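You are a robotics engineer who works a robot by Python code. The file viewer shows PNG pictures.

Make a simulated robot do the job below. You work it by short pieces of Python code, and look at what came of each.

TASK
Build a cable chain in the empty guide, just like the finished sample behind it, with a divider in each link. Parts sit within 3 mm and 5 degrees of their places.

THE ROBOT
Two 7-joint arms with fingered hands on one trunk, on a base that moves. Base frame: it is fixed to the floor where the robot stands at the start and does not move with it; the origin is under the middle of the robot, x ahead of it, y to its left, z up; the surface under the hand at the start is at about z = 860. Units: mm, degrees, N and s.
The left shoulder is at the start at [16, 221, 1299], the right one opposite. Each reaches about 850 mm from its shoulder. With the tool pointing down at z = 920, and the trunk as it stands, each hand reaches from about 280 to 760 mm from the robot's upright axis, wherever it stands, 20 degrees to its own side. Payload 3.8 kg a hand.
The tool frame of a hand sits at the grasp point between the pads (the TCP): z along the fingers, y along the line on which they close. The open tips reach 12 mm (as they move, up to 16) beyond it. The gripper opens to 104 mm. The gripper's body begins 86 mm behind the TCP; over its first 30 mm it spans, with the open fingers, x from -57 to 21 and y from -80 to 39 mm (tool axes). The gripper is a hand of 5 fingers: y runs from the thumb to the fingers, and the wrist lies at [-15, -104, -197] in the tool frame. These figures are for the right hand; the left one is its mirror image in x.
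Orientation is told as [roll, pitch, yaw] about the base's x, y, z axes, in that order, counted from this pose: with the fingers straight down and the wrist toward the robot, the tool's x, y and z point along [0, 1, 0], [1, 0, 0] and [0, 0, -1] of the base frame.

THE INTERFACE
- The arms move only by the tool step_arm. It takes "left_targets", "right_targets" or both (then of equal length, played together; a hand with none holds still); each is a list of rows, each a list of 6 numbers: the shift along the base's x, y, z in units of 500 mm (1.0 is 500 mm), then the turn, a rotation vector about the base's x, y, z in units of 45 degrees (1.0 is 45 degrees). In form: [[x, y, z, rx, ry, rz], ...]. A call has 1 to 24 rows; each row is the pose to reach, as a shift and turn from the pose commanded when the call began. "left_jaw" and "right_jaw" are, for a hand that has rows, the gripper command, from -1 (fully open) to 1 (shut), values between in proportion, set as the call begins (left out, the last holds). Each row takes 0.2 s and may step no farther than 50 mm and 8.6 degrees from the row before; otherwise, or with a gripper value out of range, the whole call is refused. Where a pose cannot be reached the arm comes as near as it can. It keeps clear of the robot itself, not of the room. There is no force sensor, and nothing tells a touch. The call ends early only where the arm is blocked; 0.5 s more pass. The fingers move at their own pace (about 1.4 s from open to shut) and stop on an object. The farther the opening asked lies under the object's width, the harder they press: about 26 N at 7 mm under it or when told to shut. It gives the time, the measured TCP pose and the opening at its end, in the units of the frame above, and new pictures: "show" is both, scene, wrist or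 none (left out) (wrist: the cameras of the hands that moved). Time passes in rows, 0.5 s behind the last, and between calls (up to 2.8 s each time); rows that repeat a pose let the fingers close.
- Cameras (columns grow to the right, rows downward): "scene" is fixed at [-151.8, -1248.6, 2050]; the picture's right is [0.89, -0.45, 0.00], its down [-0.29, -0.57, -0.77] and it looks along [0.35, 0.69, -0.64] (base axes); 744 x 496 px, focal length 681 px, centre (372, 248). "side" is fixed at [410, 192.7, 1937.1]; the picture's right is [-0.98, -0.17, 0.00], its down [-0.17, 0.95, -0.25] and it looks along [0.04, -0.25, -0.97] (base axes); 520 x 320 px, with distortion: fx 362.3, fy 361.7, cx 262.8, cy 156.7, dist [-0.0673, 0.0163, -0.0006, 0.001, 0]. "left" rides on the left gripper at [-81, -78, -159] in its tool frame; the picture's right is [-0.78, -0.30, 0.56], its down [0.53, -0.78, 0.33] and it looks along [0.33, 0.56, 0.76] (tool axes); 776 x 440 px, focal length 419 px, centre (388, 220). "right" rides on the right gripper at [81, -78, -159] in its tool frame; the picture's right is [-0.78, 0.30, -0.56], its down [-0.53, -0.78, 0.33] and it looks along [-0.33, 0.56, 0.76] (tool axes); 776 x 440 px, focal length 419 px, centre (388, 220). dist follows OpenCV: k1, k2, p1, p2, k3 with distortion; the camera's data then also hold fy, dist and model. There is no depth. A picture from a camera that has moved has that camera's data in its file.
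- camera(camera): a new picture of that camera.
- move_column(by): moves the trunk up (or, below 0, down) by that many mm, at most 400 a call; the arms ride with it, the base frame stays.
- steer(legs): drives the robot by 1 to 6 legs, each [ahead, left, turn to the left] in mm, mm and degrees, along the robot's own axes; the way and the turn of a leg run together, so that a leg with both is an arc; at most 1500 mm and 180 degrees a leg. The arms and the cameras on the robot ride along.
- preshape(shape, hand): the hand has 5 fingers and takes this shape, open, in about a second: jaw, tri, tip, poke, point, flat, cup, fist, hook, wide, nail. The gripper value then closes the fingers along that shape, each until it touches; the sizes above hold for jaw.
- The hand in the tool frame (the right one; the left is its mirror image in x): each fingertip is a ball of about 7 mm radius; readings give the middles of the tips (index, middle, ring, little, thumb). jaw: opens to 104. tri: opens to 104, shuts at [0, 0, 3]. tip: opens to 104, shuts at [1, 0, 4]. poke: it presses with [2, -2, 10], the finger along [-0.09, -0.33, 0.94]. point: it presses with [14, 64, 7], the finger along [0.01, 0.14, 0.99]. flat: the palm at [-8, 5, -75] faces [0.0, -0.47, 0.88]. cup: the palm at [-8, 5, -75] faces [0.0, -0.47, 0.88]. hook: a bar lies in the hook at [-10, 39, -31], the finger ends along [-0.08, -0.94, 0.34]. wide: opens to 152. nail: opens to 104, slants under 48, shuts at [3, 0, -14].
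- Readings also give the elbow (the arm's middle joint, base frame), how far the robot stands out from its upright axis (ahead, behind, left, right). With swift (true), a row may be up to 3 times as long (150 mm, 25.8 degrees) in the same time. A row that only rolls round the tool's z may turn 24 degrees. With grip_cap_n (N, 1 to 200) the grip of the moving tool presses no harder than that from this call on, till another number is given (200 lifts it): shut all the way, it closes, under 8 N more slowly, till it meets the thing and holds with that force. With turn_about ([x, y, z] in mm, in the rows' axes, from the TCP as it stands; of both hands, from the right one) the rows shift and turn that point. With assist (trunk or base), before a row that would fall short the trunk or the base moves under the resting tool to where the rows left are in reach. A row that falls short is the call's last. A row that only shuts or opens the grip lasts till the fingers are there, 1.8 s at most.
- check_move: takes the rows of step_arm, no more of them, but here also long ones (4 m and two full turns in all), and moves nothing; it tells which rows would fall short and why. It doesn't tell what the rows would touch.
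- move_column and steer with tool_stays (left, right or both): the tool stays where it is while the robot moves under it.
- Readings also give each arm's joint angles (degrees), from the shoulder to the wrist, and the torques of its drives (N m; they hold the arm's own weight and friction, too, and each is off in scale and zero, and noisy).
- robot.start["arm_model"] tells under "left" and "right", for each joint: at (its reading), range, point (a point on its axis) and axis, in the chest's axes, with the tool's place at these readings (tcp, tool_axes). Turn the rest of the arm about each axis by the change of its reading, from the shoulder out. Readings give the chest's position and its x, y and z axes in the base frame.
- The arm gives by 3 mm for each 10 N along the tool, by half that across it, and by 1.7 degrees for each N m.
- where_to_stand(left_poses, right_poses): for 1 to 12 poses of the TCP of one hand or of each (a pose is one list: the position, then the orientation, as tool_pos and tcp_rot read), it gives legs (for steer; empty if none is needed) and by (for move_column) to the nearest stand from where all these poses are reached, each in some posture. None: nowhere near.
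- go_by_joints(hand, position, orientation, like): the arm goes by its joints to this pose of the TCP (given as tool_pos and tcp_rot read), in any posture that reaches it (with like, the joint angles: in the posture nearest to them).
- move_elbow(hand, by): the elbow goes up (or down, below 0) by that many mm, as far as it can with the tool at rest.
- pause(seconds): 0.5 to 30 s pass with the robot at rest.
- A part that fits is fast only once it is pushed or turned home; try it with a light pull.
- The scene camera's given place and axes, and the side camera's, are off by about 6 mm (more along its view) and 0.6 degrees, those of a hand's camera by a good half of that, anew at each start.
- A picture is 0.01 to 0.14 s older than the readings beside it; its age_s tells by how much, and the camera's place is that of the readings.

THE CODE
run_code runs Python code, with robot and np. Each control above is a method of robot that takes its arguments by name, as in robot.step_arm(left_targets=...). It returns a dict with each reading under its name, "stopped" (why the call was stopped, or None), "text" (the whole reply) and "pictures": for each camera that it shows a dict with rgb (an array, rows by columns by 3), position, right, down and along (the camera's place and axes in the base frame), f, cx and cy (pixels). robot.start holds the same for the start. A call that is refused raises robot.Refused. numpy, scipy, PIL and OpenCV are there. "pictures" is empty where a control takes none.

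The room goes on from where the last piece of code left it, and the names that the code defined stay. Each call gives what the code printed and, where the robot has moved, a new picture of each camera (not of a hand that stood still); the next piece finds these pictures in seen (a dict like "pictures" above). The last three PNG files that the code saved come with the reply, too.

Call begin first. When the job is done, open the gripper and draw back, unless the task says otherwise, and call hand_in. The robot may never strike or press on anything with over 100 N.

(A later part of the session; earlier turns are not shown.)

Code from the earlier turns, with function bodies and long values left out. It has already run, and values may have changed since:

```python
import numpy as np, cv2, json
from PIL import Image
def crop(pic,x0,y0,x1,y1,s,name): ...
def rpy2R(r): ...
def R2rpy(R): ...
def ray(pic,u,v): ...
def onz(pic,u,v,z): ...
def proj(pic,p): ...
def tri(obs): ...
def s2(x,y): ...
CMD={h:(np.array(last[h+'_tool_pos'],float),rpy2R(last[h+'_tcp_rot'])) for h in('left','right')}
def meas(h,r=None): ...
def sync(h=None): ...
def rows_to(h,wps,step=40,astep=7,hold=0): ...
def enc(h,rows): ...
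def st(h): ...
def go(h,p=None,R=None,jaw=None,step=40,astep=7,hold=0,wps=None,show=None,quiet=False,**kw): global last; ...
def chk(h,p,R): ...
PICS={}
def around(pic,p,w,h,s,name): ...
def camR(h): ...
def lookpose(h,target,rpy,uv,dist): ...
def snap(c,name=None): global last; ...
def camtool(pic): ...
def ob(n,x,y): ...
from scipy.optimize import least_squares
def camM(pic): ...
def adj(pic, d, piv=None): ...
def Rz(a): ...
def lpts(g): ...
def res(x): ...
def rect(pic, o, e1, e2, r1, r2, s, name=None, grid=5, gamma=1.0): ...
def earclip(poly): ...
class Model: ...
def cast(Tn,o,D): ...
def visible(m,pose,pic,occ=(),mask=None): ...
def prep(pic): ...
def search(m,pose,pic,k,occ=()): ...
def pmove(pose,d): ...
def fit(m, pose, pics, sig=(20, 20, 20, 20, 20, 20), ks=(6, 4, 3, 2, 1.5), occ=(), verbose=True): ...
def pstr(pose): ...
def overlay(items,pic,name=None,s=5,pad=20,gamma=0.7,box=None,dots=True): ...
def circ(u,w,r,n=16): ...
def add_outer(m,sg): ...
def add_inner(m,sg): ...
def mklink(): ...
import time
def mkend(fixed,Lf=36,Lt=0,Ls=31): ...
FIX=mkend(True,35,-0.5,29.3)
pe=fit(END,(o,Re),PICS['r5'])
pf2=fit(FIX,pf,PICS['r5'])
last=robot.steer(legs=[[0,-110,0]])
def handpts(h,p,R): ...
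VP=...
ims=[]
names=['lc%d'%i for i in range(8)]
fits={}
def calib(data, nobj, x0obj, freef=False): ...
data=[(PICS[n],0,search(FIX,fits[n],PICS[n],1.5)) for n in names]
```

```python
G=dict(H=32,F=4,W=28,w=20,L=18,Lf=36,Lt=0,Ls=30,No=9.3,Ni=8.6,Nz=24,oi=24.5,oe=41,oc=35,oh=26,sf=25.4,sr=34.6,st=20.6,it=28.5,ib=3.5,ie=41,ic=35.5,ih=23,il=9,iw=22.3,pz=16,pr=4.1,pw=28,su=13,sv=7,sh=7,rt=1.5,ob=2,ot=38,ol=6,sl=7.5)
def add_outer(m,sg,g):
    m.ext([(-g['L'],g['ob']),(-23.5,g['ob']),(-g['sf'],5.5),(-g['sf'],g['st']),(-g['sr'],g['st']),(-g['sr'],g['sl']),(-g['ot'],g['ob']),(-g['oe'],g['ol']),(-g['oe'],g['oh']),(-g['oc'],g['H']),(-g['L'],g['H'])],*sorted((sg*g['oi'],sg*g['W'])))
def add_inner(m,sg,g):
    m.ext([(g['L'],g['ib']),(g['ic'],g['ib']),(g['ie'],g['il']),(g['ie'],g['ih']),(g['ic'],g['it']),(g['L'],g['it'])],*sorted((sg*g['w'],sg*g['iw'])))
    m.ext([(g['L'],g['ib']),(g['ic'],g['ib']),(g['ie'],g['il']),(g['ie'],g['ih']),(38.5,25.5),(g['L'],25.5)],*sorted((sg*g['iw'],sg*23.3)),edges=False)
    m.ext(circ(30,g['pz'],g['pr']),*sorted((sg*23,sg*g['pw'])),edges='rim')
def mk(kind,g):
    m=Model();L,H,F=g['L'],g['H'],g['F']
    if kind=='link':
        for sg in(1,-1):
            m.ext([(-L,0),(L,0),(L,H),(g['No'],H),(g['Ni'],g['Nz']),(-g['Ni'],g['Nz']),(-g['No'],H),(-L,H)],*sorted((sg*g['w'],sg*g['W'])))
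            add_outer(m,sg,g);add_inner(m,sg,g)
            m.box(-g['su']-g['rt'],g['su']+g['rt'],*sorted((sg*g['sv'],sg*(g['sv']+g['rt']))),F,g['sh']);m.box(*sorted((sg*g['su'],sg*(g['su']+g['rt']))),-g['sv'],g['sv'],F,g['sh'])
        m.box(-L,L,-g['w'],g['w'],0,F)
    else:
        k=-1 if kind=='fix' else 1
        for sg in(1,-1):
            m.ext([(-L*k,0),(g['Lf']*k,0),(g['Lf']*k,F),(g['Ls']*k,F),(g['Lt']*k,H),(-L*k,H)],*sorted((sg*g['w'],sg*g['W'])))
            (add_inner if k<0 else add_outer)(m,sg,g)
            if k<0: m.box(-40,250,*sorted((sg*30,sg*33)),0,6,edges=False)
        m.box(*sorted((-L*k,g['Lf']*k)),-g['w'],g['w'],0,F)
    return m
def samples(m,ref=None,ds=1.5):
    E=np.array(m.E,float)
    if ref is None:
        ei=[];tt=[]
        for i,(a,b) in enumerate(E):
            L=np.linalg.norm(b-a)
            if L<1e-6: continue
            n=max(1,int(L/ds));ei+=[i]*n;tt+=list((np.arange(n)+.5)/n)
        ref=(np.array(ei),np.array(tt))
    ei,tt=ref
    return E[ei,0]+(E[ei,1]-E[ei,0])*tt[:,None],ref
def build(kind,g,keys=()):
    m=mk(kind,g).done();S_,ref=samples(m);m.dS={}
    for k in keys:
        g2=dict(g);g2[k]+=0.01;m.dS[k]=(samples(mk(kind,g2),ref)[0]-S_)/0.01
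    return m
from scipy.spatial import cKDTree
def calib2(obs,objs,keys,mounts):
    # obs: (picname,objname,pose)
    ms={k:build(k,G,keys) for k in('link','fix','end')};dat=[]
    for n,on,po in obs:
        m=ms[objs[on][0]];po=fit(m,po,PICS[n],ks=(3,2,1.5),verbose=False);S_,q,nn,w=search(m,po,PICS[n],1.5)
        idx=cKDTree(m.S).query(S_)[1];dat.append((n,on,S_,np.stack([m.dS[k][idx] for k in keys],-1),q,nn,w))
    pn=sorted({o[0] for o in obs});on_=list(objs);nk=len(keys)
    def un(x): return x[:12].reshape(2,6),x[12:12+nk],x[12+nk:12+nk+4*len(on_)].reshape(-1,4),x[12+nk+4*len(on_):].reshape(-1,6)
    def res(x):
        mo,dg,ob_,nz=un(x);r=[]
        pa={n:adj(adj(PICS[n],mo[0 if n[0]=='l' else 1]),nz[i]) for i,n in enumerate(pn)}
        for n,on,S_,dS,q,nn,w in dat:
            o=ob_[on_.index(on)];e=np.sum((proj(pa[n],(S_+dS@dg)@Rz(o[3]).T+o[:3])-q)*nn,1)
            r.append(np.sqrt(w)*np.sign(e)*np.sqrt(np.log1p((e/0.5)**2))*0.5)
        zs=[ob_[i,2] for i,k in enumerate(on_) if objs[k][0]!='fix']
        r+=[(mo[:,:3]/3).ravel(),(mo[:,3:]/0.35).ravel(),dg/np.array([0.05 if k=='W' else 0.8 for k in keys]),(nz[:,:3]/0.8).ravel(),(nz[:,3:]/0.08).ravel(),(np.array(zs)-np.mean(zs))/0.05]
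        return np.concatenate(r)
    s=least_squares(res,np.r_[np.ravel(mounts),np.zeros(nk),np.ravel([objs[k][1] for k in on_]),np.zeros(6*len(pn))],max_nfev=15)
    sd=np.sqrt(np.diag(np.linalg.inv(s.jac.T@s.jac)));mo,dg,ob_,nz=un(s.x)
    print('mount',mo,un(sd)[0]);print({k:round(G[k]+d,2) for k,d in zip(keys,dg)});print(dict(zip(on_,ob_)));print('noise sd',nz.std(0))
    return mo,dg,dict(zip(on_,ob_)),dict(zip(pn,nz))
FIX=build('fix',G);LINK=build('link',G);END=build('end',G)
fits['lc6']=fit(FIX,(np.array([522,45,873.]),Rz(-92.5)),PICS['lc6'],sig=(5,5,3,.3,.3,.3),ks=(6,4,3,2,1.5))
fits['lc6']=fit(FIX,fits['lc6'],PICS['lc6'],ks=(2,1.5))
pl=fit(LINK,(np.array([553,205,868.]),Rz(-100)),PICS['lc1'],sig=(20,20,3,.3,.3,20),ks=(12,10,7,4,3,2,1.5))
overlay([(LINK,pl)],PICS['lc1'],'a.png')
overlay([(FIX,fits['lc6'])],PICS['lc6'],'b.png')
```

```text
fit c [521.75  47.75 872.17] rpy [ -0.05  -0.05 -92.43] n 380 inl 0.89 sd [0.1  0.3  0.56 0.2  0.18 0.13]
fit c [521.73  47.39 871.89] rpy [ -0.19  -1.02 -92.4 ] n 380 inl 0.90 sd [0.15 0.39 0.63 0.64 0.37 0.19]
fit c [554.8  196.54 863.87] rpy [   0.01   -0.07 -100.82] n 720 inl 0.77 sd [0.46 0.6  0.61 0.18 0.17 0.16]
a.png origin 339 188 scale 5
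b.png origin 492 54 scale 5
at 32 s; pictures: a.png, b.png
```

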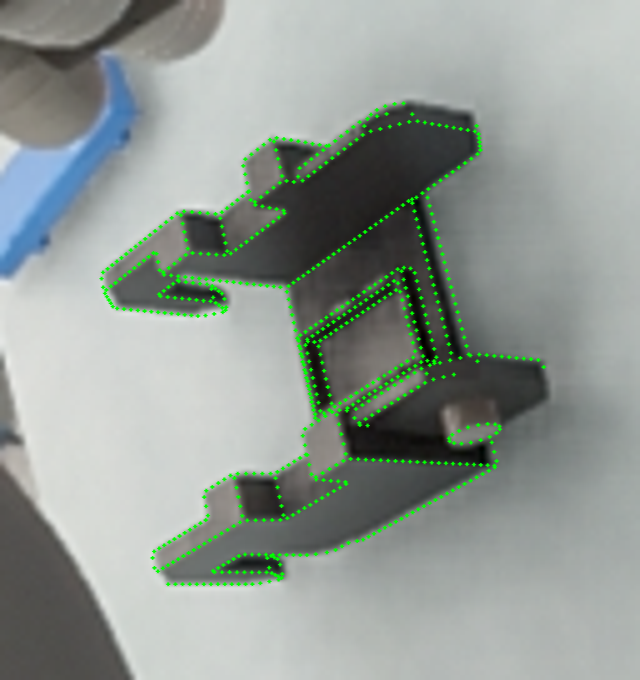

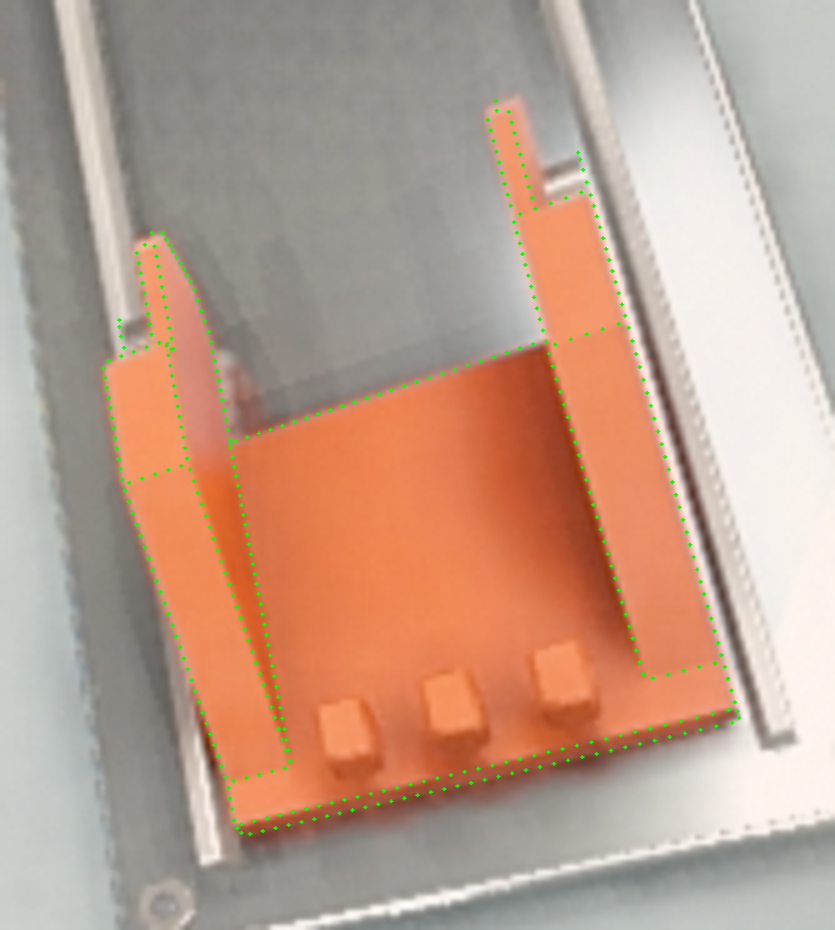

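```python
pR=(np.array([371,-299.6,860.5]),Rz(221.8))
obs=[(n,'fix',fits[n]) for n in names]+[('lc1','linkL',pl),('r5','fix',pf2),('r5','end',pe)]+[(n,'linkR',fit(LINK,pR,PICS[n],verbose=False)) for n in('r1','r2','r3')]
objs={'fix':('fix',[526,49,868,-92.3]),'linkL':('link',[555,199,860,-100.8]),'linkR':('link',[371,-299.6,860,221.8]),'end':('end',[399,-14.6,860,-100.2])}
keys=list(G)
t=time.time();mo,dg,OB,NZ=calib2(obs,objs,keys,np.zeros((2,6)));print(time.time()-t)
for k,d in zip(keys,dg):G[k]+=d
mo,dg,OB,NZ=calib2(obs,objs,keys,mo)
```

```text
mount [[-0.46  2.74  2.54 -0.37 -0.09 -0.02]
 [ 1.58  0.17 -0.53  0.07 -0.19 -0.12]] [[0.97 0.76 0.97 0.14 0.1  0.14]
 [1.04 0.93 1.12 0.14 0.12 0.17]]
{'H': np.float64(30.72), 'F': np.float64(3.46), 'W': np.float64(28.04), 'w': np.float64(20.02), 'L': np.float64(17.94), 'Lf': np.float64(36.3), 'Lt': np.float64(0.08), 'Ls': np.float64(30.2), 'No': np.float64(9.24), 'Ni': np.float64(8.6), 'Nz': np.float64(22.84), 'oi': np.float64(24.46), 'oe': np.float64(40.64), 'oc': np.float64(34.36), 'oh': np.float64(24.56), 'sf': np.float64(25.36), 'sr': np.float64(34.56), 'st': np.float64(19.82), 'it': np.float64(27.8), 'ib': np.float64(2.16), 'ie': np.float64(40.87), 'ic': np.float64(35.02), 'ih': np.float64(21.93), 'il': np.float64(8.27), 'iw': np.float64(22.36), 'pz': np.float64(14.87), 'pr': np.float64(4.09), 'pw': np.float64(28.04), 'su': np.float64(13.25), 'sv': np.float64(7.19), 'sh': np.float64(6.63), 'rt': np.float64(1.17), 'ob': np.float64(1.75), 'ot': np.float64(37.29), 'ol': np.float64(6.39), 'sl': np.float64(6.27)}
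{'fix': array([524.93,  49.57, 869.51, -92.06]), 'linkL': array([ 553.02,  201.35,  863.14, -100.53]), 'linkR': array([ 370.72, -300.33,  863.14,  221.98]), 'end': array([398.16, -14.53, 863.14, -99.98])}
noise sd [0.3  0.46 0.39 0.03 0.03 0.02]
15.181889295578003
mount [[-0.36  2.83  2.54 -0.35 -0.12 -0.03]
 [ 1.53  0.25 -0.59  0.08 -0.16 -0.12]] [[0.97 0.76 0.97 0.14 0.1  0.14]
 [1.04 0.93 1.12 0.15 0.12 0.17]]
{'H': np.float64(30.38), 'F': np.float64(3.19), 'W': np.float64(28.06), 'w': np.float64(20.02), 'L': np.float64(17.97), 'Lf': np.float64(36.27), 'Lt': np.float64(0.06), 'Ls': np.float64(30.16), 'No': np.float64(9.23), 'Ni': np.float64(8.62), 'Nz': np.float64(22.46), 'oi': np.float64(24.46), 'oe': np.float64(40.69), 'oc': np.float64(34.32), 'oh': np.float64(23.78), 'sf': np.float64(25.37), 'sr': np.float64(34.67), 'st': np.float64(19.45), 'it': np.float64(27.46), 'ib': np.float64(1.82), 'ie': np.float64(40.89), 'ic': np.float64(35.0), 'ih': np.float64(21.64), 'il': np.float64(7.93), 'iw': np.float64(22.37), 'pz': np.float64(14.44), 'pr': np.float64(4.09), 'pw': np.float64(28.02), 'su': np.float64(13.33), 'sv': np.float64(7.25), 'sh': np.float64(6.31), 'rt': np.float64(1.09), 'ob': np.float64(1.61), 'ot': np.float64(36.84), 'ol': np.float64(6.74), 'sl': np.float64(5.47)}
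{'fix': array([524.99,  49.58, 869.85, -92.04]), 'linkL': array([ 553.05,  201.19,  863.59, -100.52]), 'linkR': array([ 370.75, -300.41,  863.59,  221.98]), 'end': array([ 398.07,  -14.63,  863.59, -100.  ])}
noise sd [0.29 0.46 0.4  0.03 0.03 0.02]
at 32 s; pictures: none, as the robot has not moved
```

```python
for k,d in zip(keys,dg):G[k]+=d
G.update(H=30,F=3,W=28,w=20,L=18,Lf=36.2,Lt=0,Ls=30.1,Nz=22,st=19,it=27,ib=1.5,ih=21.2,il=7.5,pz=14,sh=6,ob=1.3,oh=23.4,ol=6.5,sl=5,pw=28)
FIX=build('fix',G);LINK=build('link',G);END=build('end',G)
MO={'left':mo[0],'right':mo[1]}
ZT=863.9;ZG=870.2
PFIX=(np.array([525.0,49.6,ZG]),Rz(-92.1))
_snap=snap
def snap(c,name=None):
    pic=_snap(c)
    if c in MO:
        raw=pic;pic=adj(raw,MO[c]);pic['raw']=raw
        M=camM(raw);u,_,vt=np.linalg.svd(M);Rt=(u@vt)@CR[c].T
        pic['Rt']=Rt;pic['pt']=np.array(raw['position'])-Rt@CT[c];pic['cmd']=CMD[c]
    if name: PICS[name]=pic
    return pic
CR={};CT={}
for h in('left','right'):
    ps=[p for p in PICS.values() if p.get('hand')==h]
    M=np.mean([p['tR'].T@camM(p) for p in ps],0);u,_,vt=np.linalg.svd(M);CR[h]=u@vt;CT[h]=np.mean([camtool(p) for p in ps],0);print(h,CT[h],len(ps))
CT['right']=np.array([81,-78.9,-159.2]);CT['left']=np.array([-81.1,-79.1,-159.7])
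CMD['left']=(CMD['left'][0]+[0.2,-2.6,0.7],CMD['left'][1])
go('left',[540,180,960],[0,0,-10])
last=robot.preshape(shape='tri',hand='left');print(last['left_fingertips'],last['left_gripper_width'])
for j in(-0.5,-0.08,0.3):
    go('left',jaw=j,hold=3,quiet=True);print(j,last['left_fingertips'],last['left_gripper_width'])
    if j==-0.08: Image.fromarray(snap('left')['rgb']).save('a.png')
go('left',jaw=-0.6,hold=3)
```

```text
left [ -81.34  -79.39 -159.93] 9
right [  80.89  -79.11 -158.88] 5
left pos [540.5 178.6 959.4] rpy [  0.2   0.1 -10. ] err [ 0.5 -1.4 -0.6] w 103.9 q [25.8, 46.2, -24.4, 96.4, 43.5, -64.1, 12.8] elb [130.3, 311.2, 1117.6] t 33.3
[[-8.3, 58.7, 2.6], [9.3, 59.9, 3.2], [24.5, -7.2, -52.3], [36.5, -8.7, -54.4], [-0.1, -59.3, 2.0]] 102.3
-0.5 [[-9.3, 45.6, 4.3], [8.8, 45.9, 3.9], [24.7, -6.3, -55.4], [37.3, -8.3, -62.2], [-0.5, -47.0, 2.9]] 76.9
-0.08 [[-8.3, 35.1, 3.9], [8.4, 34.8, 4.0], [24.7, -6.3, -55.4], [35.5, -7.4, -62.3], [0.2, -36.3, 2.6]] 54.9
0.3 [[-9.0, 24.6, 4.7], [8.8, 25.0, 4.3], [24.7, -6.3, -55.4], [35.5, -7.4, -62.3], [0.1, -25.7, 1.8]] 37.6
left pos [540.1 180.5 959.5] rpy [  0.2   0.  -10.1] err [ 0.1  0.5 -0.5] w 80.5 q [25.8, 46.2, -24.3, 96.2, 43.6, -63.9, 12.5] elb [130.3, 311.2, 1117.6] t 40.3
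at 40 s; pictures: scene, left, side, a.png
```

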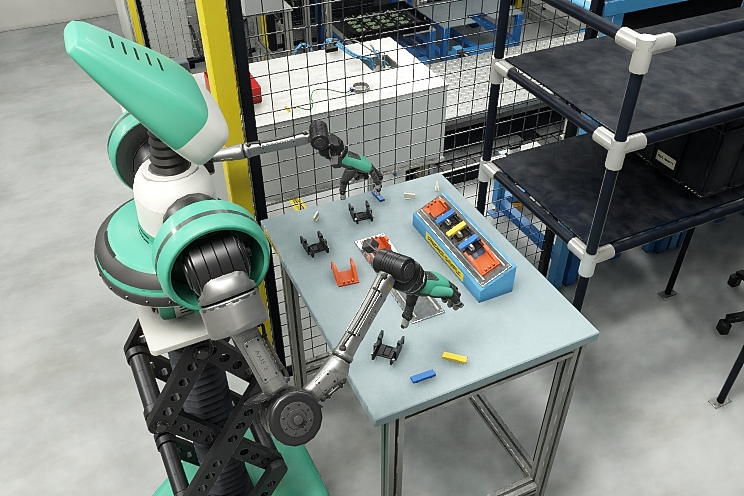

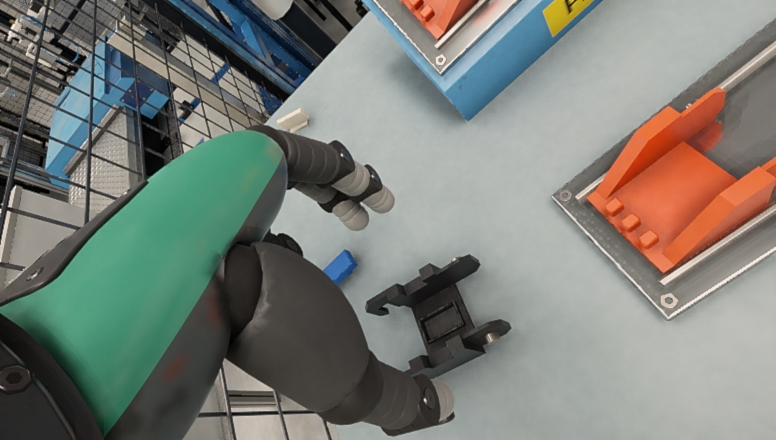

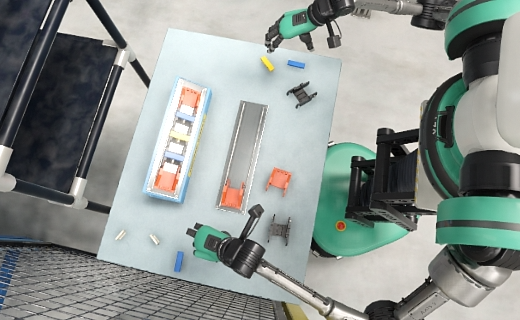

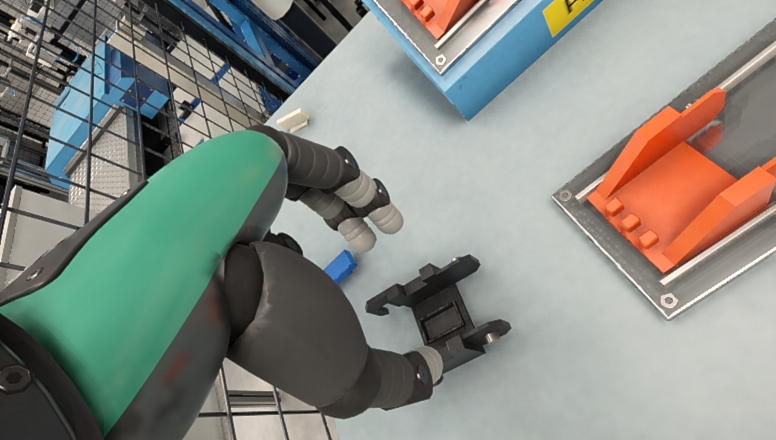

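```python
def polymask(polys,dil=4):
    m=np.zeros((440,776),np.uint8)
    for p in polys: cv2.fillPoly(m,[np.array(p,np.int32)],1)
    return cv2.dilate(m,np.ones((2*dil+1,2*dil+1),np.uint8))>0
def heading(pose): return np.degrees(np.arctan2(pose[1][1,0],pose[1][0,0]))
FLAT=(20,20,0.8,0.1,0.1,10)
pic=snap('left','lL');pic['mask']=polymask([[(0,300),(250,125),(350,150),(398,195),(370,232),(300,200),(300,250),(370,350),(455,385),(450,425),(300,440),(0,440)]])
pL=fit(LINK,(np.array([553,201.2,ZT]),Rz(-100.5)),pic,sig=FLAT)
overlay([(LINK,pL)],pic,'a.png')
def grasp_pose(pose,u,w,v=0,flip=0):
    return pose[0]+pose[1]@[u,v,w],rpy2R([0,0,heading(pose)+90+flip])
gp,gR=grasp_pose(pL,-5,19)
go('left',gp+[0,0,45],gR,jaw=-0.6)
go('left',gp,gR,step=15)
```

```text
fit c [552.67 201.86 864.26] rpy [  -0.01   -0.01 -100.4 ] n 675 inl 0.79 sd [0.19 0.15 0.39 0.07 0.07 0.13]
a.png origin 345 236 scale 5
left pos [554.8 207.7 927.1] rpy [  0.2   0.1 -10.6] err [ 1.22  0.92 -1.16] w 80.5 q [26.4, 45.0, -24.8, 87.5, 46.1, -58.3, 5.6] elb [131.6, 304.0, 1114.5] t 41.3
left pos [555.4 207.2 882.4] rpy [  0.3   0.1 -10.6] err [ 1.82  0.42 -0.86] w 80.5 q [24.6, 42.5, -26.2, 82.6, 44.5, -52.8, 3.8] elb [129.3, 296.4, 1102.4] t 42.6
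at 43 s; pictures: scene, left, side, a.png
```

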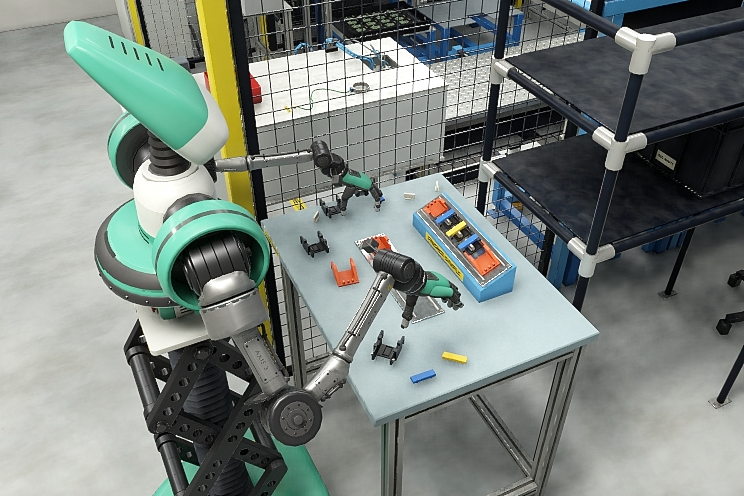

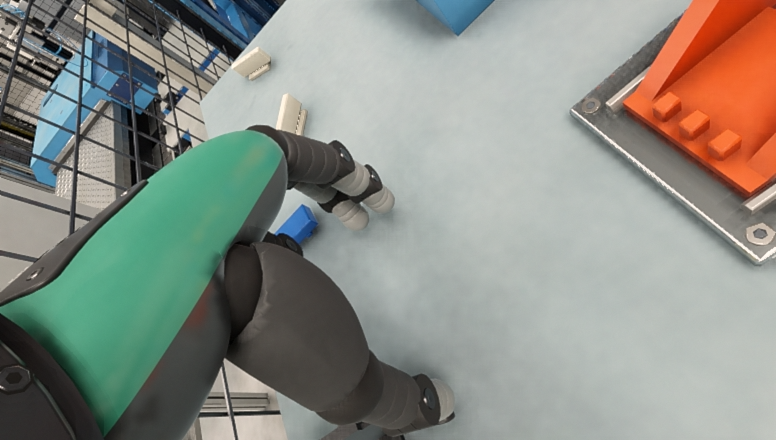

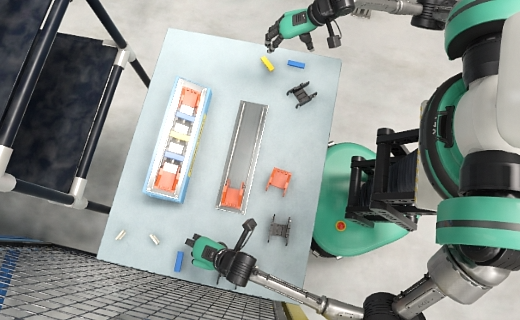

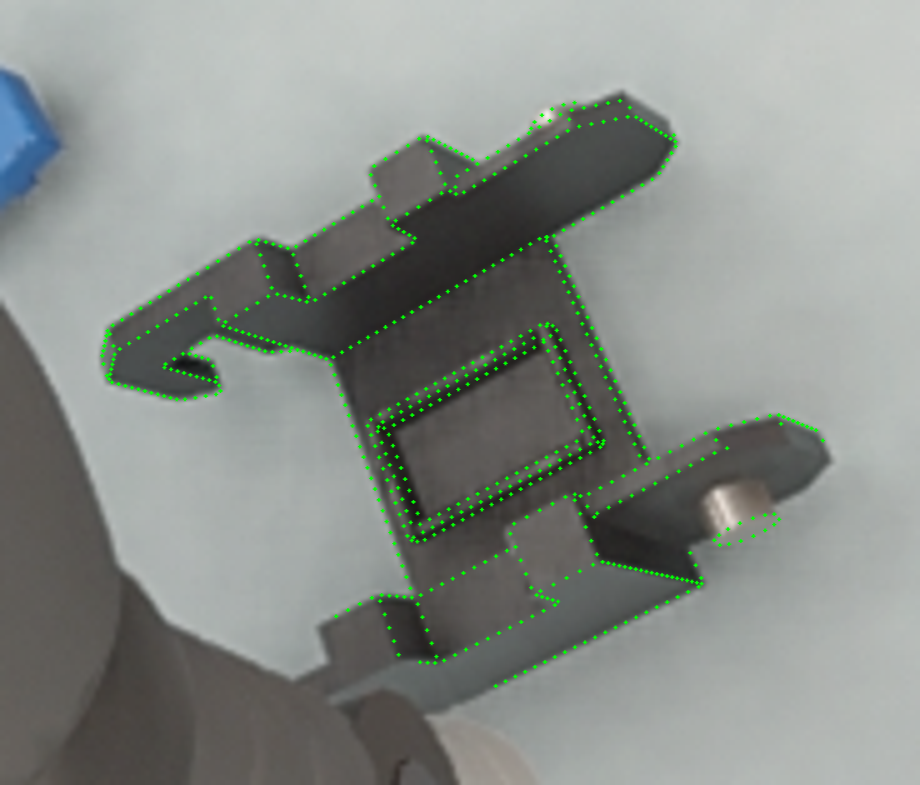

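```python
crop(seen['scene'],280,150,420,270,8,'a.png')
crop(seen['side'],160,200,320,310,7,'b.png')
crop(seen['left'],250,320,500,440,5,'c.png')
print(last['text'])
```

```text
clock: 42.6
left_tool_pos: [555.4, 207.2, 882.4]
left_tcp_rot: [0.3, 0.1, -10.6]
left_gripper_width: 80.5
left_shape: tri
left_fingertips: [[-8.7, 47.9, 4.2], [9.3, 49.5, 4.3], [24.7, -6.3, -55.4], [35.5, -7.4, -62.3], [0.1, -49.4, 2.7]]
left_joint angles: [24.6, 42.5, -26.2, 82.6, 44.5, -52.8, 3.8]
left_joint torques: [11.35, 5.32, 5.92, 5.74, -0.13, 0.91, 0.19]
left_elbow: [129.3, 296.4, 1102.4]
right_tool_pos: [429.4, -363.7, 1021.1]
right_tcp_rot: [0.1, -0.1, 9.8]
right_gripper_width: 103.8
right_shape: jaw
right_fingertips: [[6.7, 58.3, 3.0], [-10.6, 59.3, 4.5], [-28.0, 58.6, -0.2], [-43.1, 56.2, -19.5], [0.3, -59.3, 2.2]]
right_joint angles: [4.7, 39.7, -2.5, 127.5, 36.3, -84.0, 16.3]
right_joint torques: [8.38, 5.18, 3.86, 4.41, -0.23, 0.71, 0.04]
right_elbow: [61.7, -517.9, 1075.8]
left joints allow a turn about the tool's z of: [70.0, -130.0]
trunk travel left (down, up): [-369.0, 87.0]
robot x, y, heading: [-0.4, -112.4, 0.1]
stands out: [629.0, 316.0, 483.0, 484.0]
chest position: [-23.8, -112.6, 1297.5]
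chest axes: [[0.9998, -0.0001, -0.0217], [0.0001, 1.0, 0.0], [0.0217, 0.0, 0.9998]]
at 43 s; pictures: a.png, b.png, c.png
```

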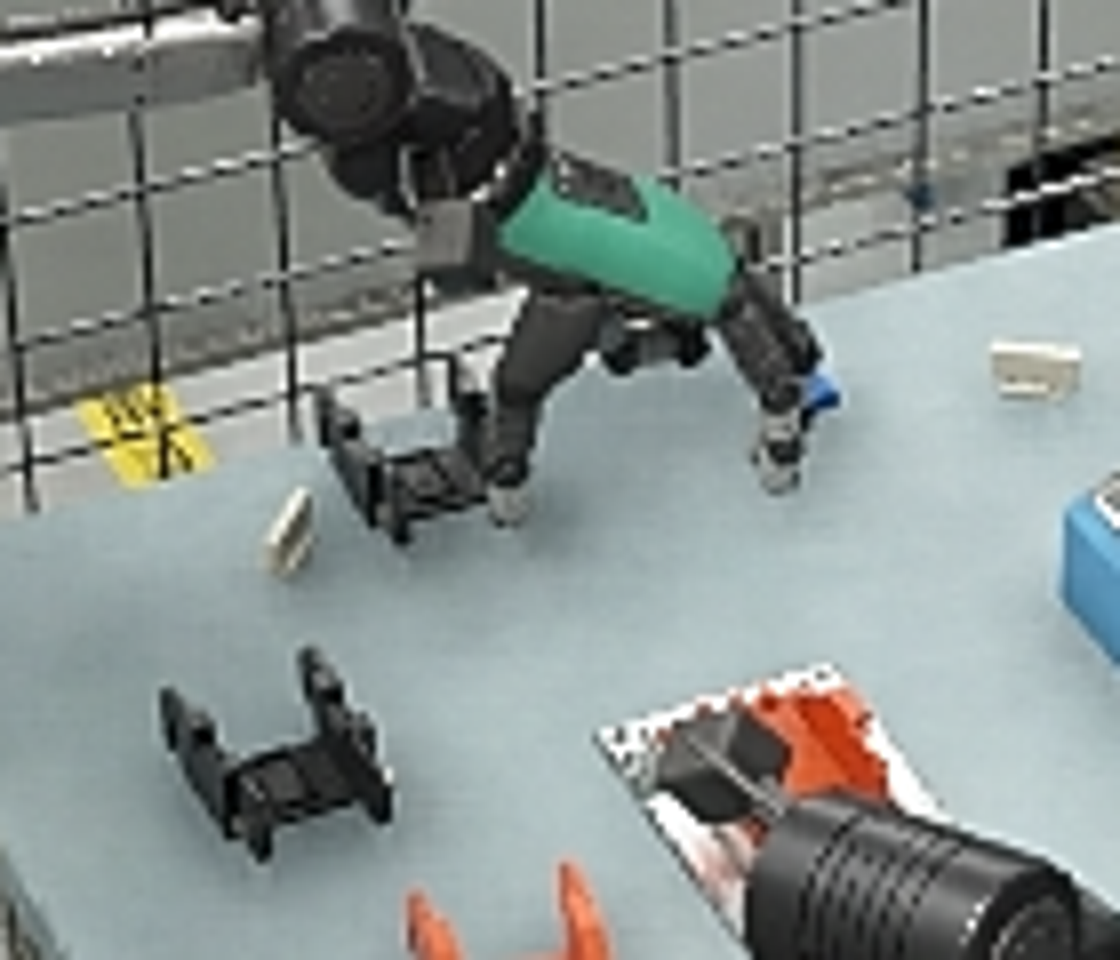

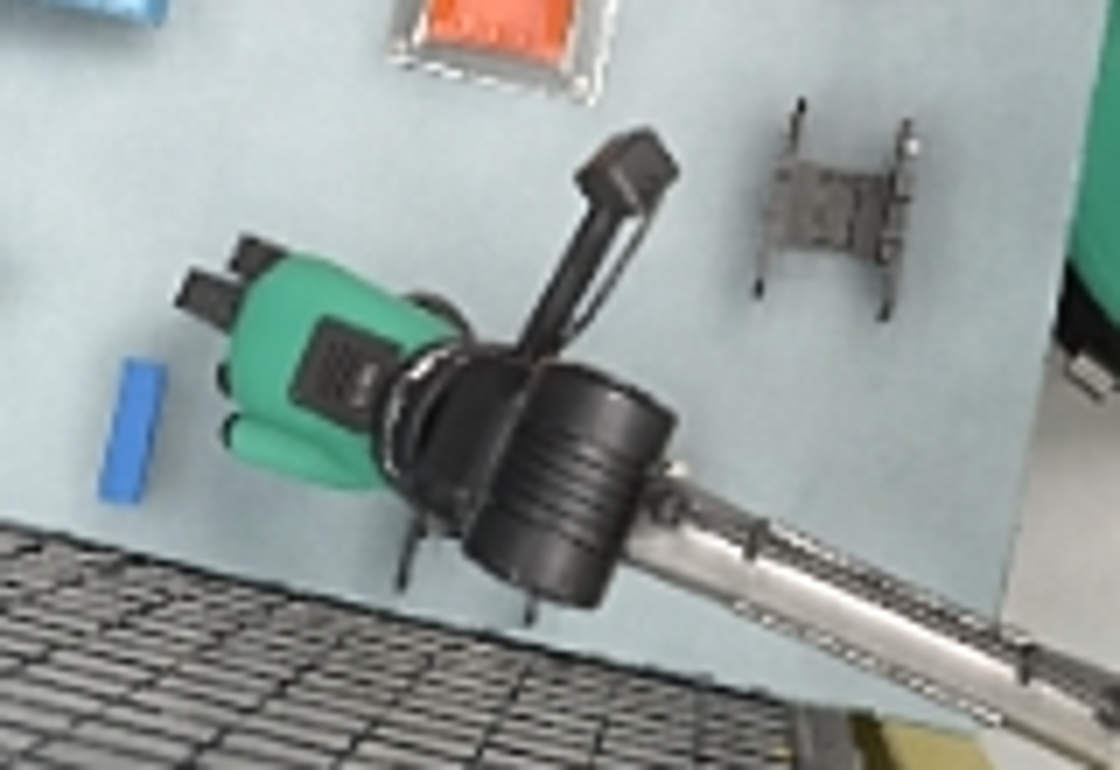

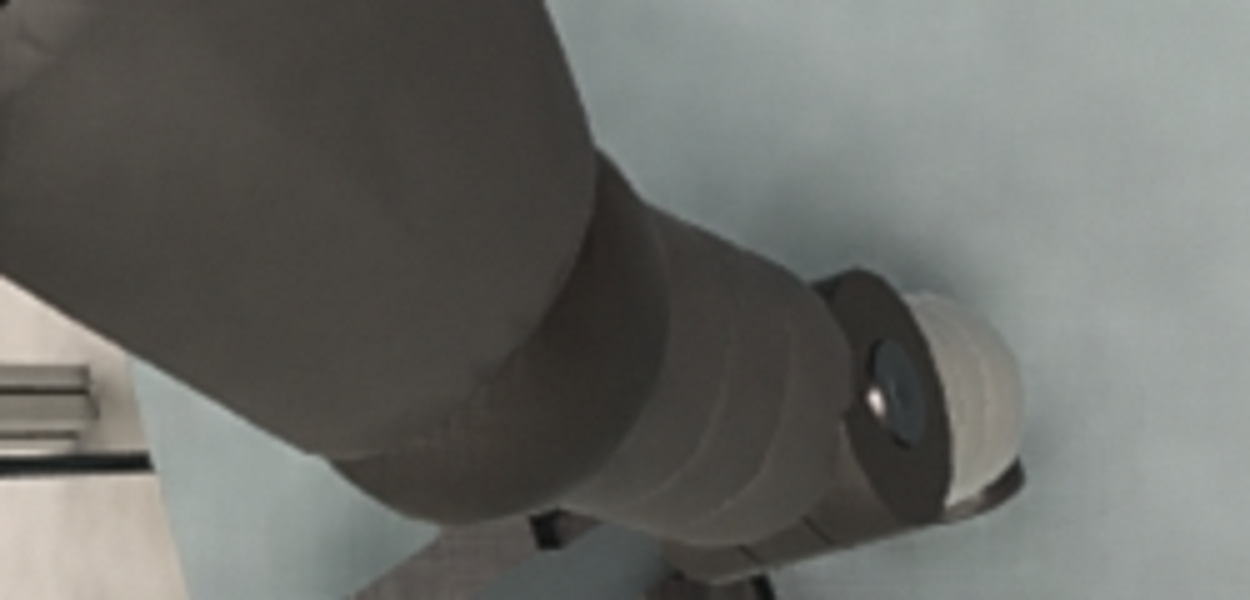

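```python
go('left',CMD['left'][0]+[0,0,70],step=15)
S=snap('side');SC=snap('scene')
print(onz(SC,280+415/8,150+485/8,868))
go('left',[490,235,960],[0,0,-10])
pic=snap('left','lL2')
```

```text
left pos [552.4 208.  952. ] rpy [  0.3   0.1 -10.6] err [-1.18  1.22 -1.26] w 80.5 q [27.4, 46.2, -23.7, 90.2, 46.8, -61.6, 6.6] elb [132.1, 312.0, 1118.8] t 44.4
[470.55 236.4  868.  ]
left pos [490.  234.7 961.2] rpy [  0.3  -0.3 -10.1] err [ 0.  -0.3  1.2] w 80.5 q [11.1, 58.3, -14.6, 104.1, 51.8, -58.2, 11.3] elb [69.2, 353.1, 1148.6] t 45.3
at 45 s; pictures: scene, left, side
```

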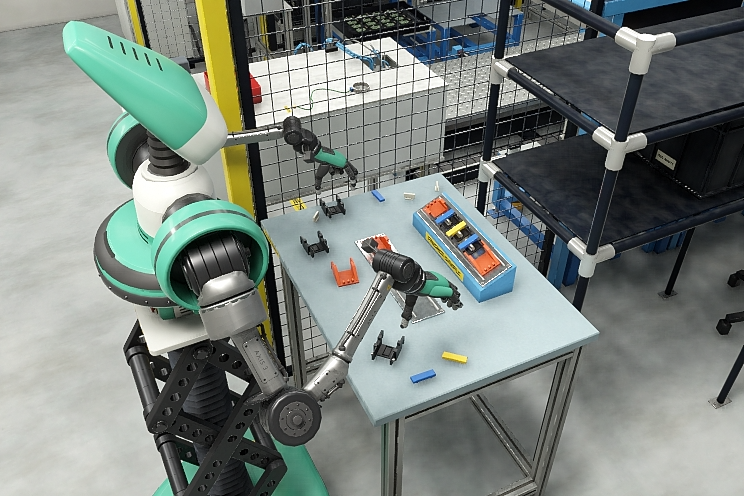

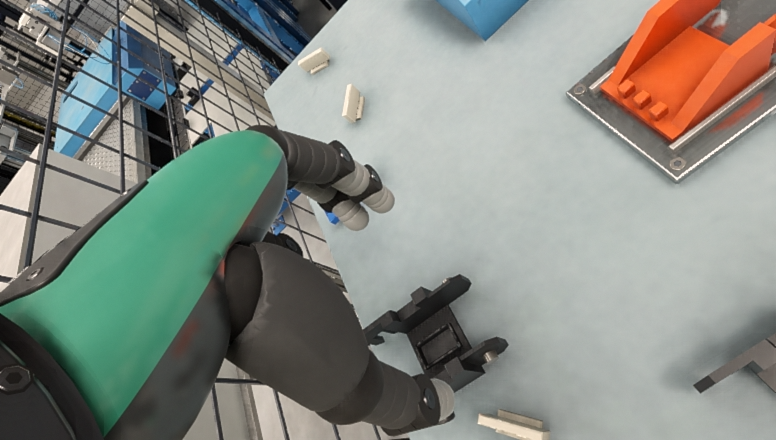

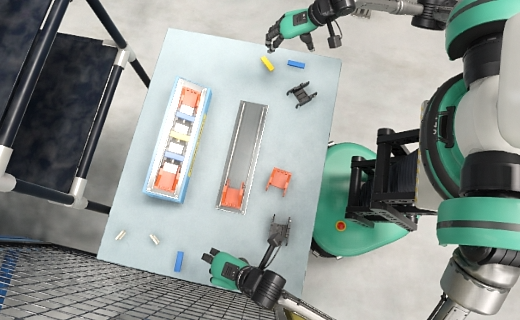

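```python
last=robot.move_elbow(hand='left',by=-60);print(st('left'))
MASK80={'left':polymask([[(0,300),(250,125),(350,150),(398,195),(370,232),(300,200),(300,250),(370,350),(455,385),(450,425),(300,440),(0,440)]])}
pic=snap('left','lL2');pic['mask']=MASK80['left']
c=onz(pic,438,345,ZT+3);c[2]=ZT
pL=fit(LINK,(c,Rz(-100.5)),pic,sig=FLAT,ks=(10,7,4,3,2,1.5))
overlay([(LINK,pL)],pic,'a.png')
print(onz(pic,480,417,ZT+20),onz(pic,548,437,ZT+20))
go('left',[450,240,950],[0,0,-10])
pic=snap('left','ld3');around(pic,[426,253,870],160,130,7,'b.png')
```

```text
left pos [492.1 234.1 959.2] rpy [  0.2   0.  -10.1] err [ 2.1 -0.9 -0.8] w 80.5 q [7.9, 44.7, -2.7, 103.9, 45.2, -67.5, 1.9] elb [65.7, 314.6, 1093.7] t 46.2
fit c [491.81 266.02 864.14] rpy [ -0.01  -0.01 -94.18] n 572 inl 0.77 sd [0.19 0.18 0.43 0.07 0.07 0.14]
a.png origin 344 257 scale 5
[441.81 259.13 883.9 ] [417.06 233.8  883.9 ]
left pos [451.3 240.1 949.4] rpy [  0.3   0.  -10.1] err [ 1.3  0.1 -0.6] w 80.5 q [-3.8, 45.7, 4.4, 111.0, 45.7, -65.6, 2.3] elb [31.0, 320.2, 1096.0] t 47.1
b.png origin 392 300 scale 7
at 47 s; pictures: scene, left, side, a.png, b.png
```

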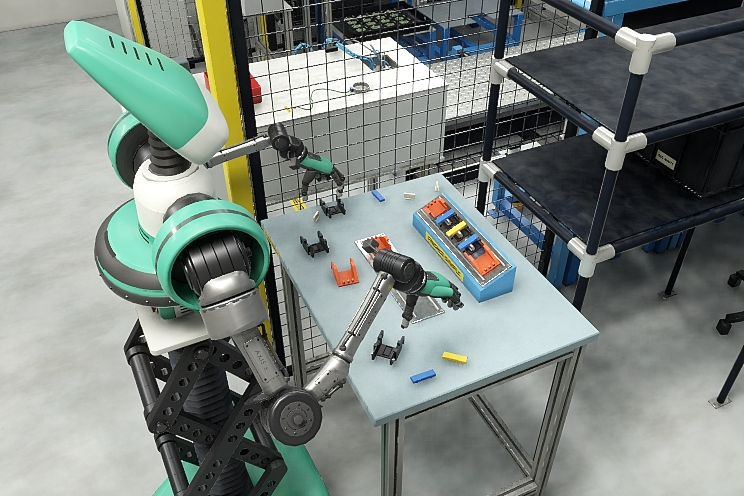

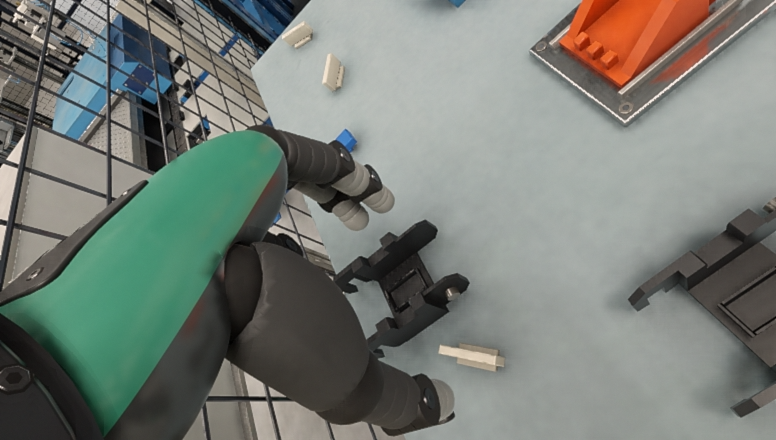

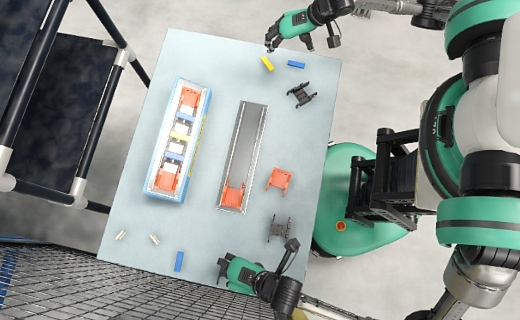

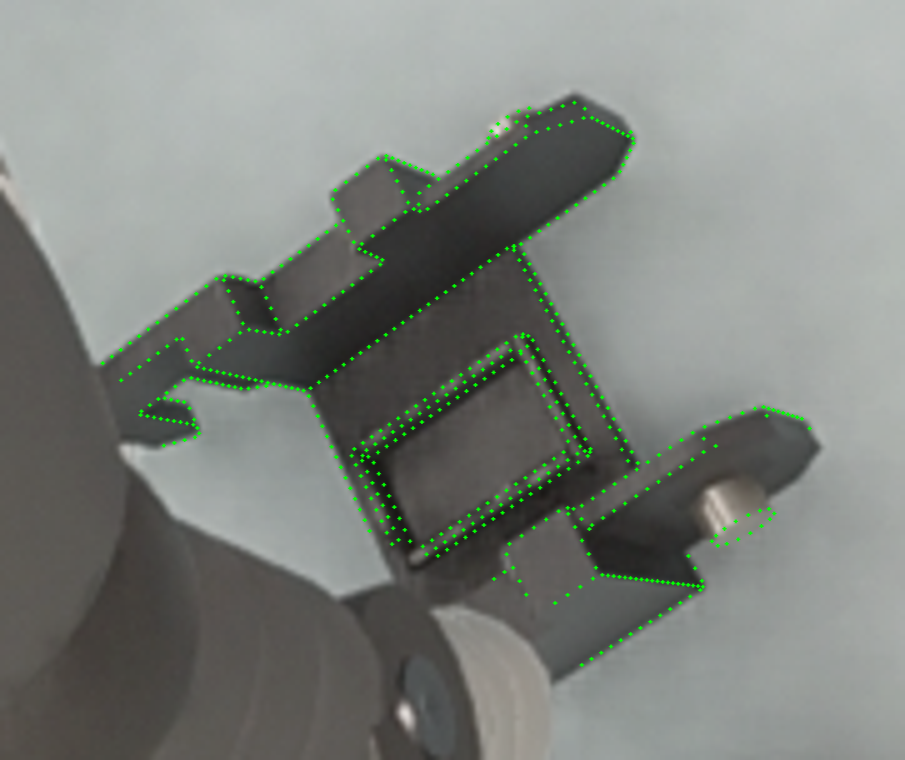

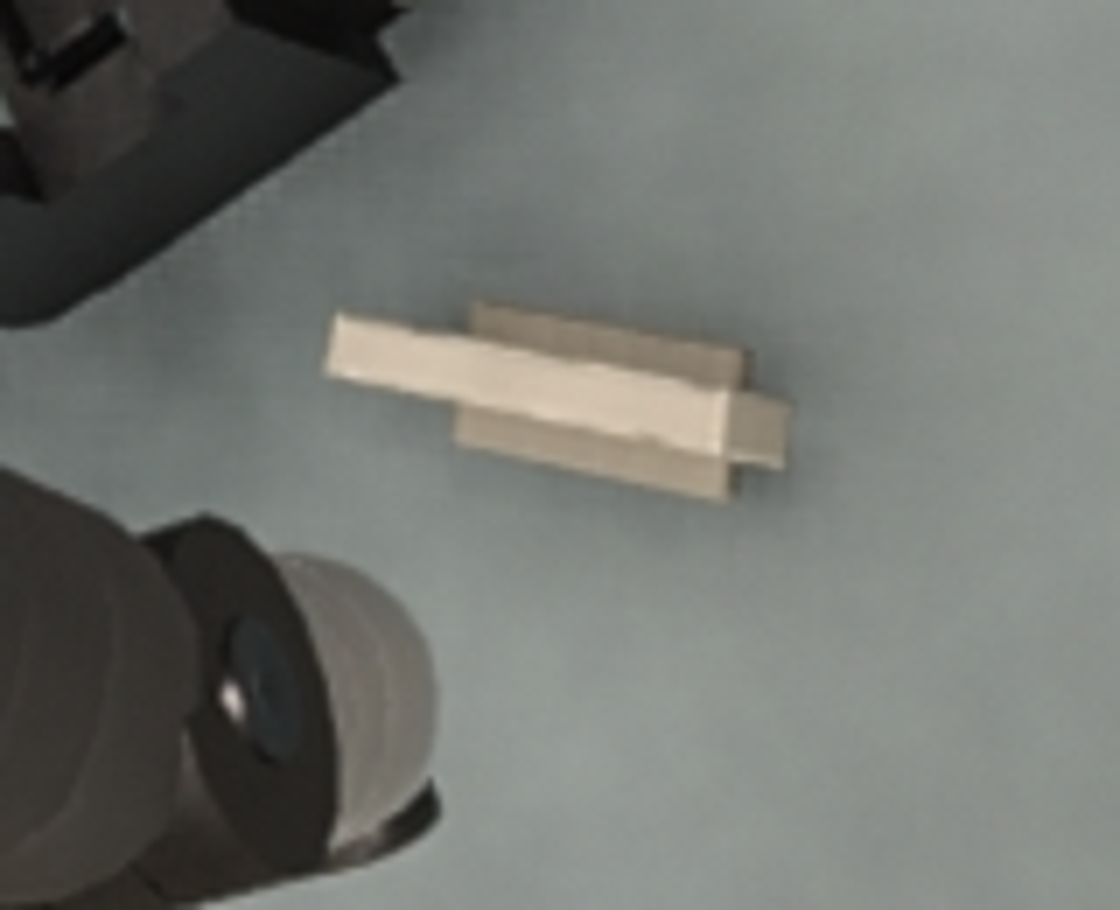

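```python
pic=PICS['ld3'];pic['mask']=MASK80['left']
pL2=fit(LINK,pL,pic,sig=FLAT)
pL=((pL[0]+pL2[0])/2,pL2[1])
gp,gR=grasp_pose(pL,-8,19)
go('left',gp+[0,0,60],gR,jaw=-0.32,hold=1)
go('left',gp+[0,0,25],gR,step=15)
pic=snap('left');pic['mask']=MASK80['left'];p2=fit(LINK,pL,pic,sig=FLAT)
print(pic['pt'],pic['tp'],gp+[0,0,25])
overlay([(LINK,p2)],pic,'a.png')
```

```text
fit c [491.78 265.34 864.54] rpy [ -0.01  -0.02 -94.04] n 660 inl 0.77 sd [0.25 0.17 0.4  0.07 0.07 0.14]
left pos [491.6 273.  942.7] rpy [ 0.2  0.1 -4.3] err [-0.76 -0.66 -0.63] w 69.2 q [6.2, 44.4, 0.1, 99.6, 43.5, -65.0, 2.6] elb [66.2, 315.1, 1091.6] t 48.2
left pos [492.  274.5 907. ] rpy [ 0.2  0.1 -4.3] err [-0.36  0.84 -1.33] w 69.5 q [5.2, 42.5, -1.5, 95.9, 42.2, -60.4, 0.9] elb [59.1, 305.3, 1086.0] t 49.1
fit c [490.56 266.11 864.42] rpy [ -0.04  -0.03 -94.04] n 677 inl 0.77 sd [0.15 0.11 0.29 0.07 0.07 0.11]
[491.19 274.64 907.67] [492.  274.5 907. ] [492.36 273.66 908.33]
a.png origin 334 188 scale 5
at 49 s; pictures: scene, left, side, a.png
```

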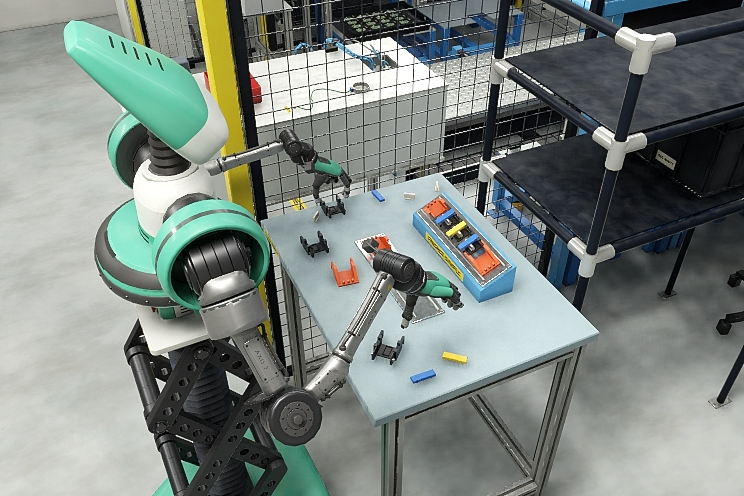

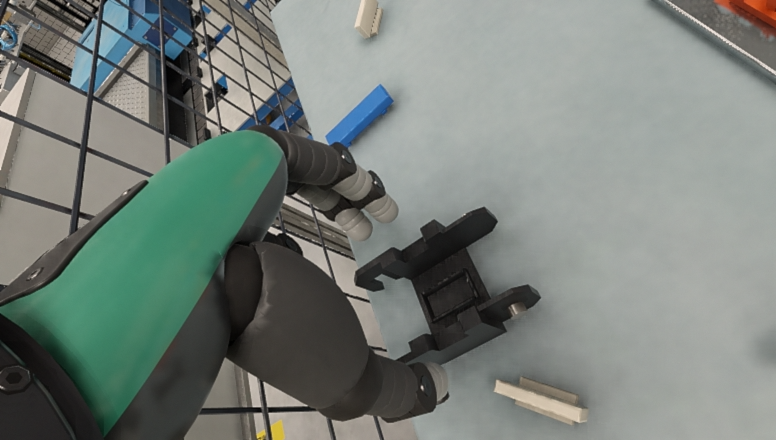

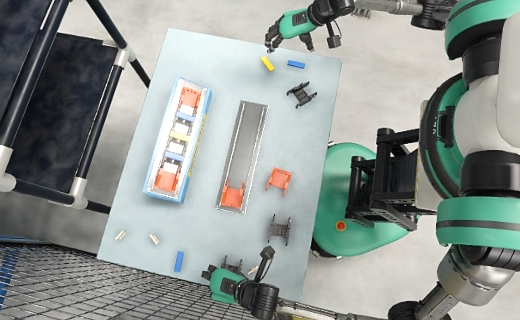

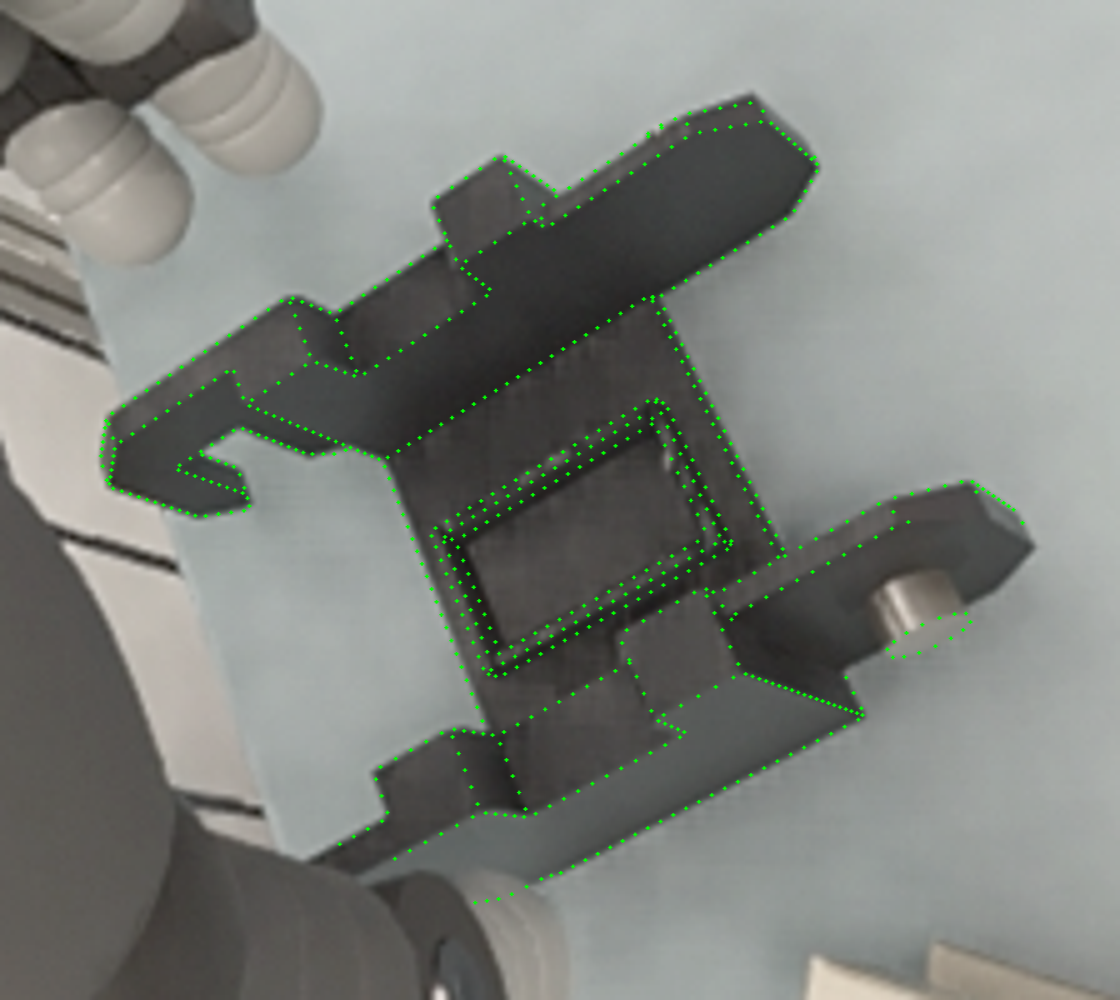

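```python
go('left',gp+[0,0,0.7],gR,step=12)
go('left',jaw=1,hold=2,grip_cap_n=25);print(last['left_fingertips'])
go('left',gp+[0,0,50],gR,step=12)
def toolpose(pic): return pic['pt'],pic['Rt']
def inv(T): return (-T[1].T@T[0],T[1].T)
def mul(A,B): return (A[0]+A[1]@B[0],A[1]@B[1])
MASK56={'left':polymask([[(0,300),(250,125),(350,150),(405,210),(395,235),(360,255),(300,200),(300,250),(370,345),(435,345),(445,385),(400,410),(330,425),(300,440),(0,440)]])}
pic=snap('left','h1');pic['mask']=MASK56['left']
exp=mul(inv((gp,gR)),pL)
ph=fit(LINK,mul(toolpose(pic),exp),pic,sig=(5,5,5,5,5,5))
INH=mul(inv(toolpose(pic)),ph);print(pstr(exp),pstr(INH))
overlay([(LINK,ph)],pic,'a.png')
```

```text
left pos [491.8 274.3 884.3] rpy [ 0.2  0.1 -4.5] err [-0.56  0.64  0.27] w 69.5 q [4.9, 41.1, -2.7, 93.1, 41.3, -57.3, -0.4] elb [58.0, 300.6, 1080.3] t 50.2
left pos [491.8 274.2 883.8] rpy [ 0.1  0.  -4.3] err [-0.56  0.54 -0.23] w 45.0 q [4.9, 41.1, -2.8, 93.0, 41.3, -57.2, -0.4] elb [58.0, 300.6, 1080.3] t 52.1
[[-8.5, 31.4, 4.0], [8.8, 31.4, 4.0], [24.9, -7.0, -63.0], [36.0, -7.0, -68.7], [0.6, -32.8, 3.5]]
left pos [492.5 273.8 934.1] rpy [ 0.2 -0.1 -4.3] err [0.14 0.14 0.77] w 44.7 q [6.1, 44.0, -0.5, 98.5, 43.2, -63.7, 2.2] elb [64.9, 313.2, 1089.9] t 53.6
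fit c [490.21 265.1  915.22] rpy [ -0.12   0.07 -94.14] n 567 inl 0.77 sd [0.2  0.15 0.35 0.27 0.23 0.11]
c [-8.01 -0.   19.  ] rpy [179.99   0.02 180.  ] c [-8.23 -1.48 18.87] rpy [179.84   0.2  179.88]
a.png origin 304 172 scale 5
at 54 s; pictures: scene, left, side, a.png
```

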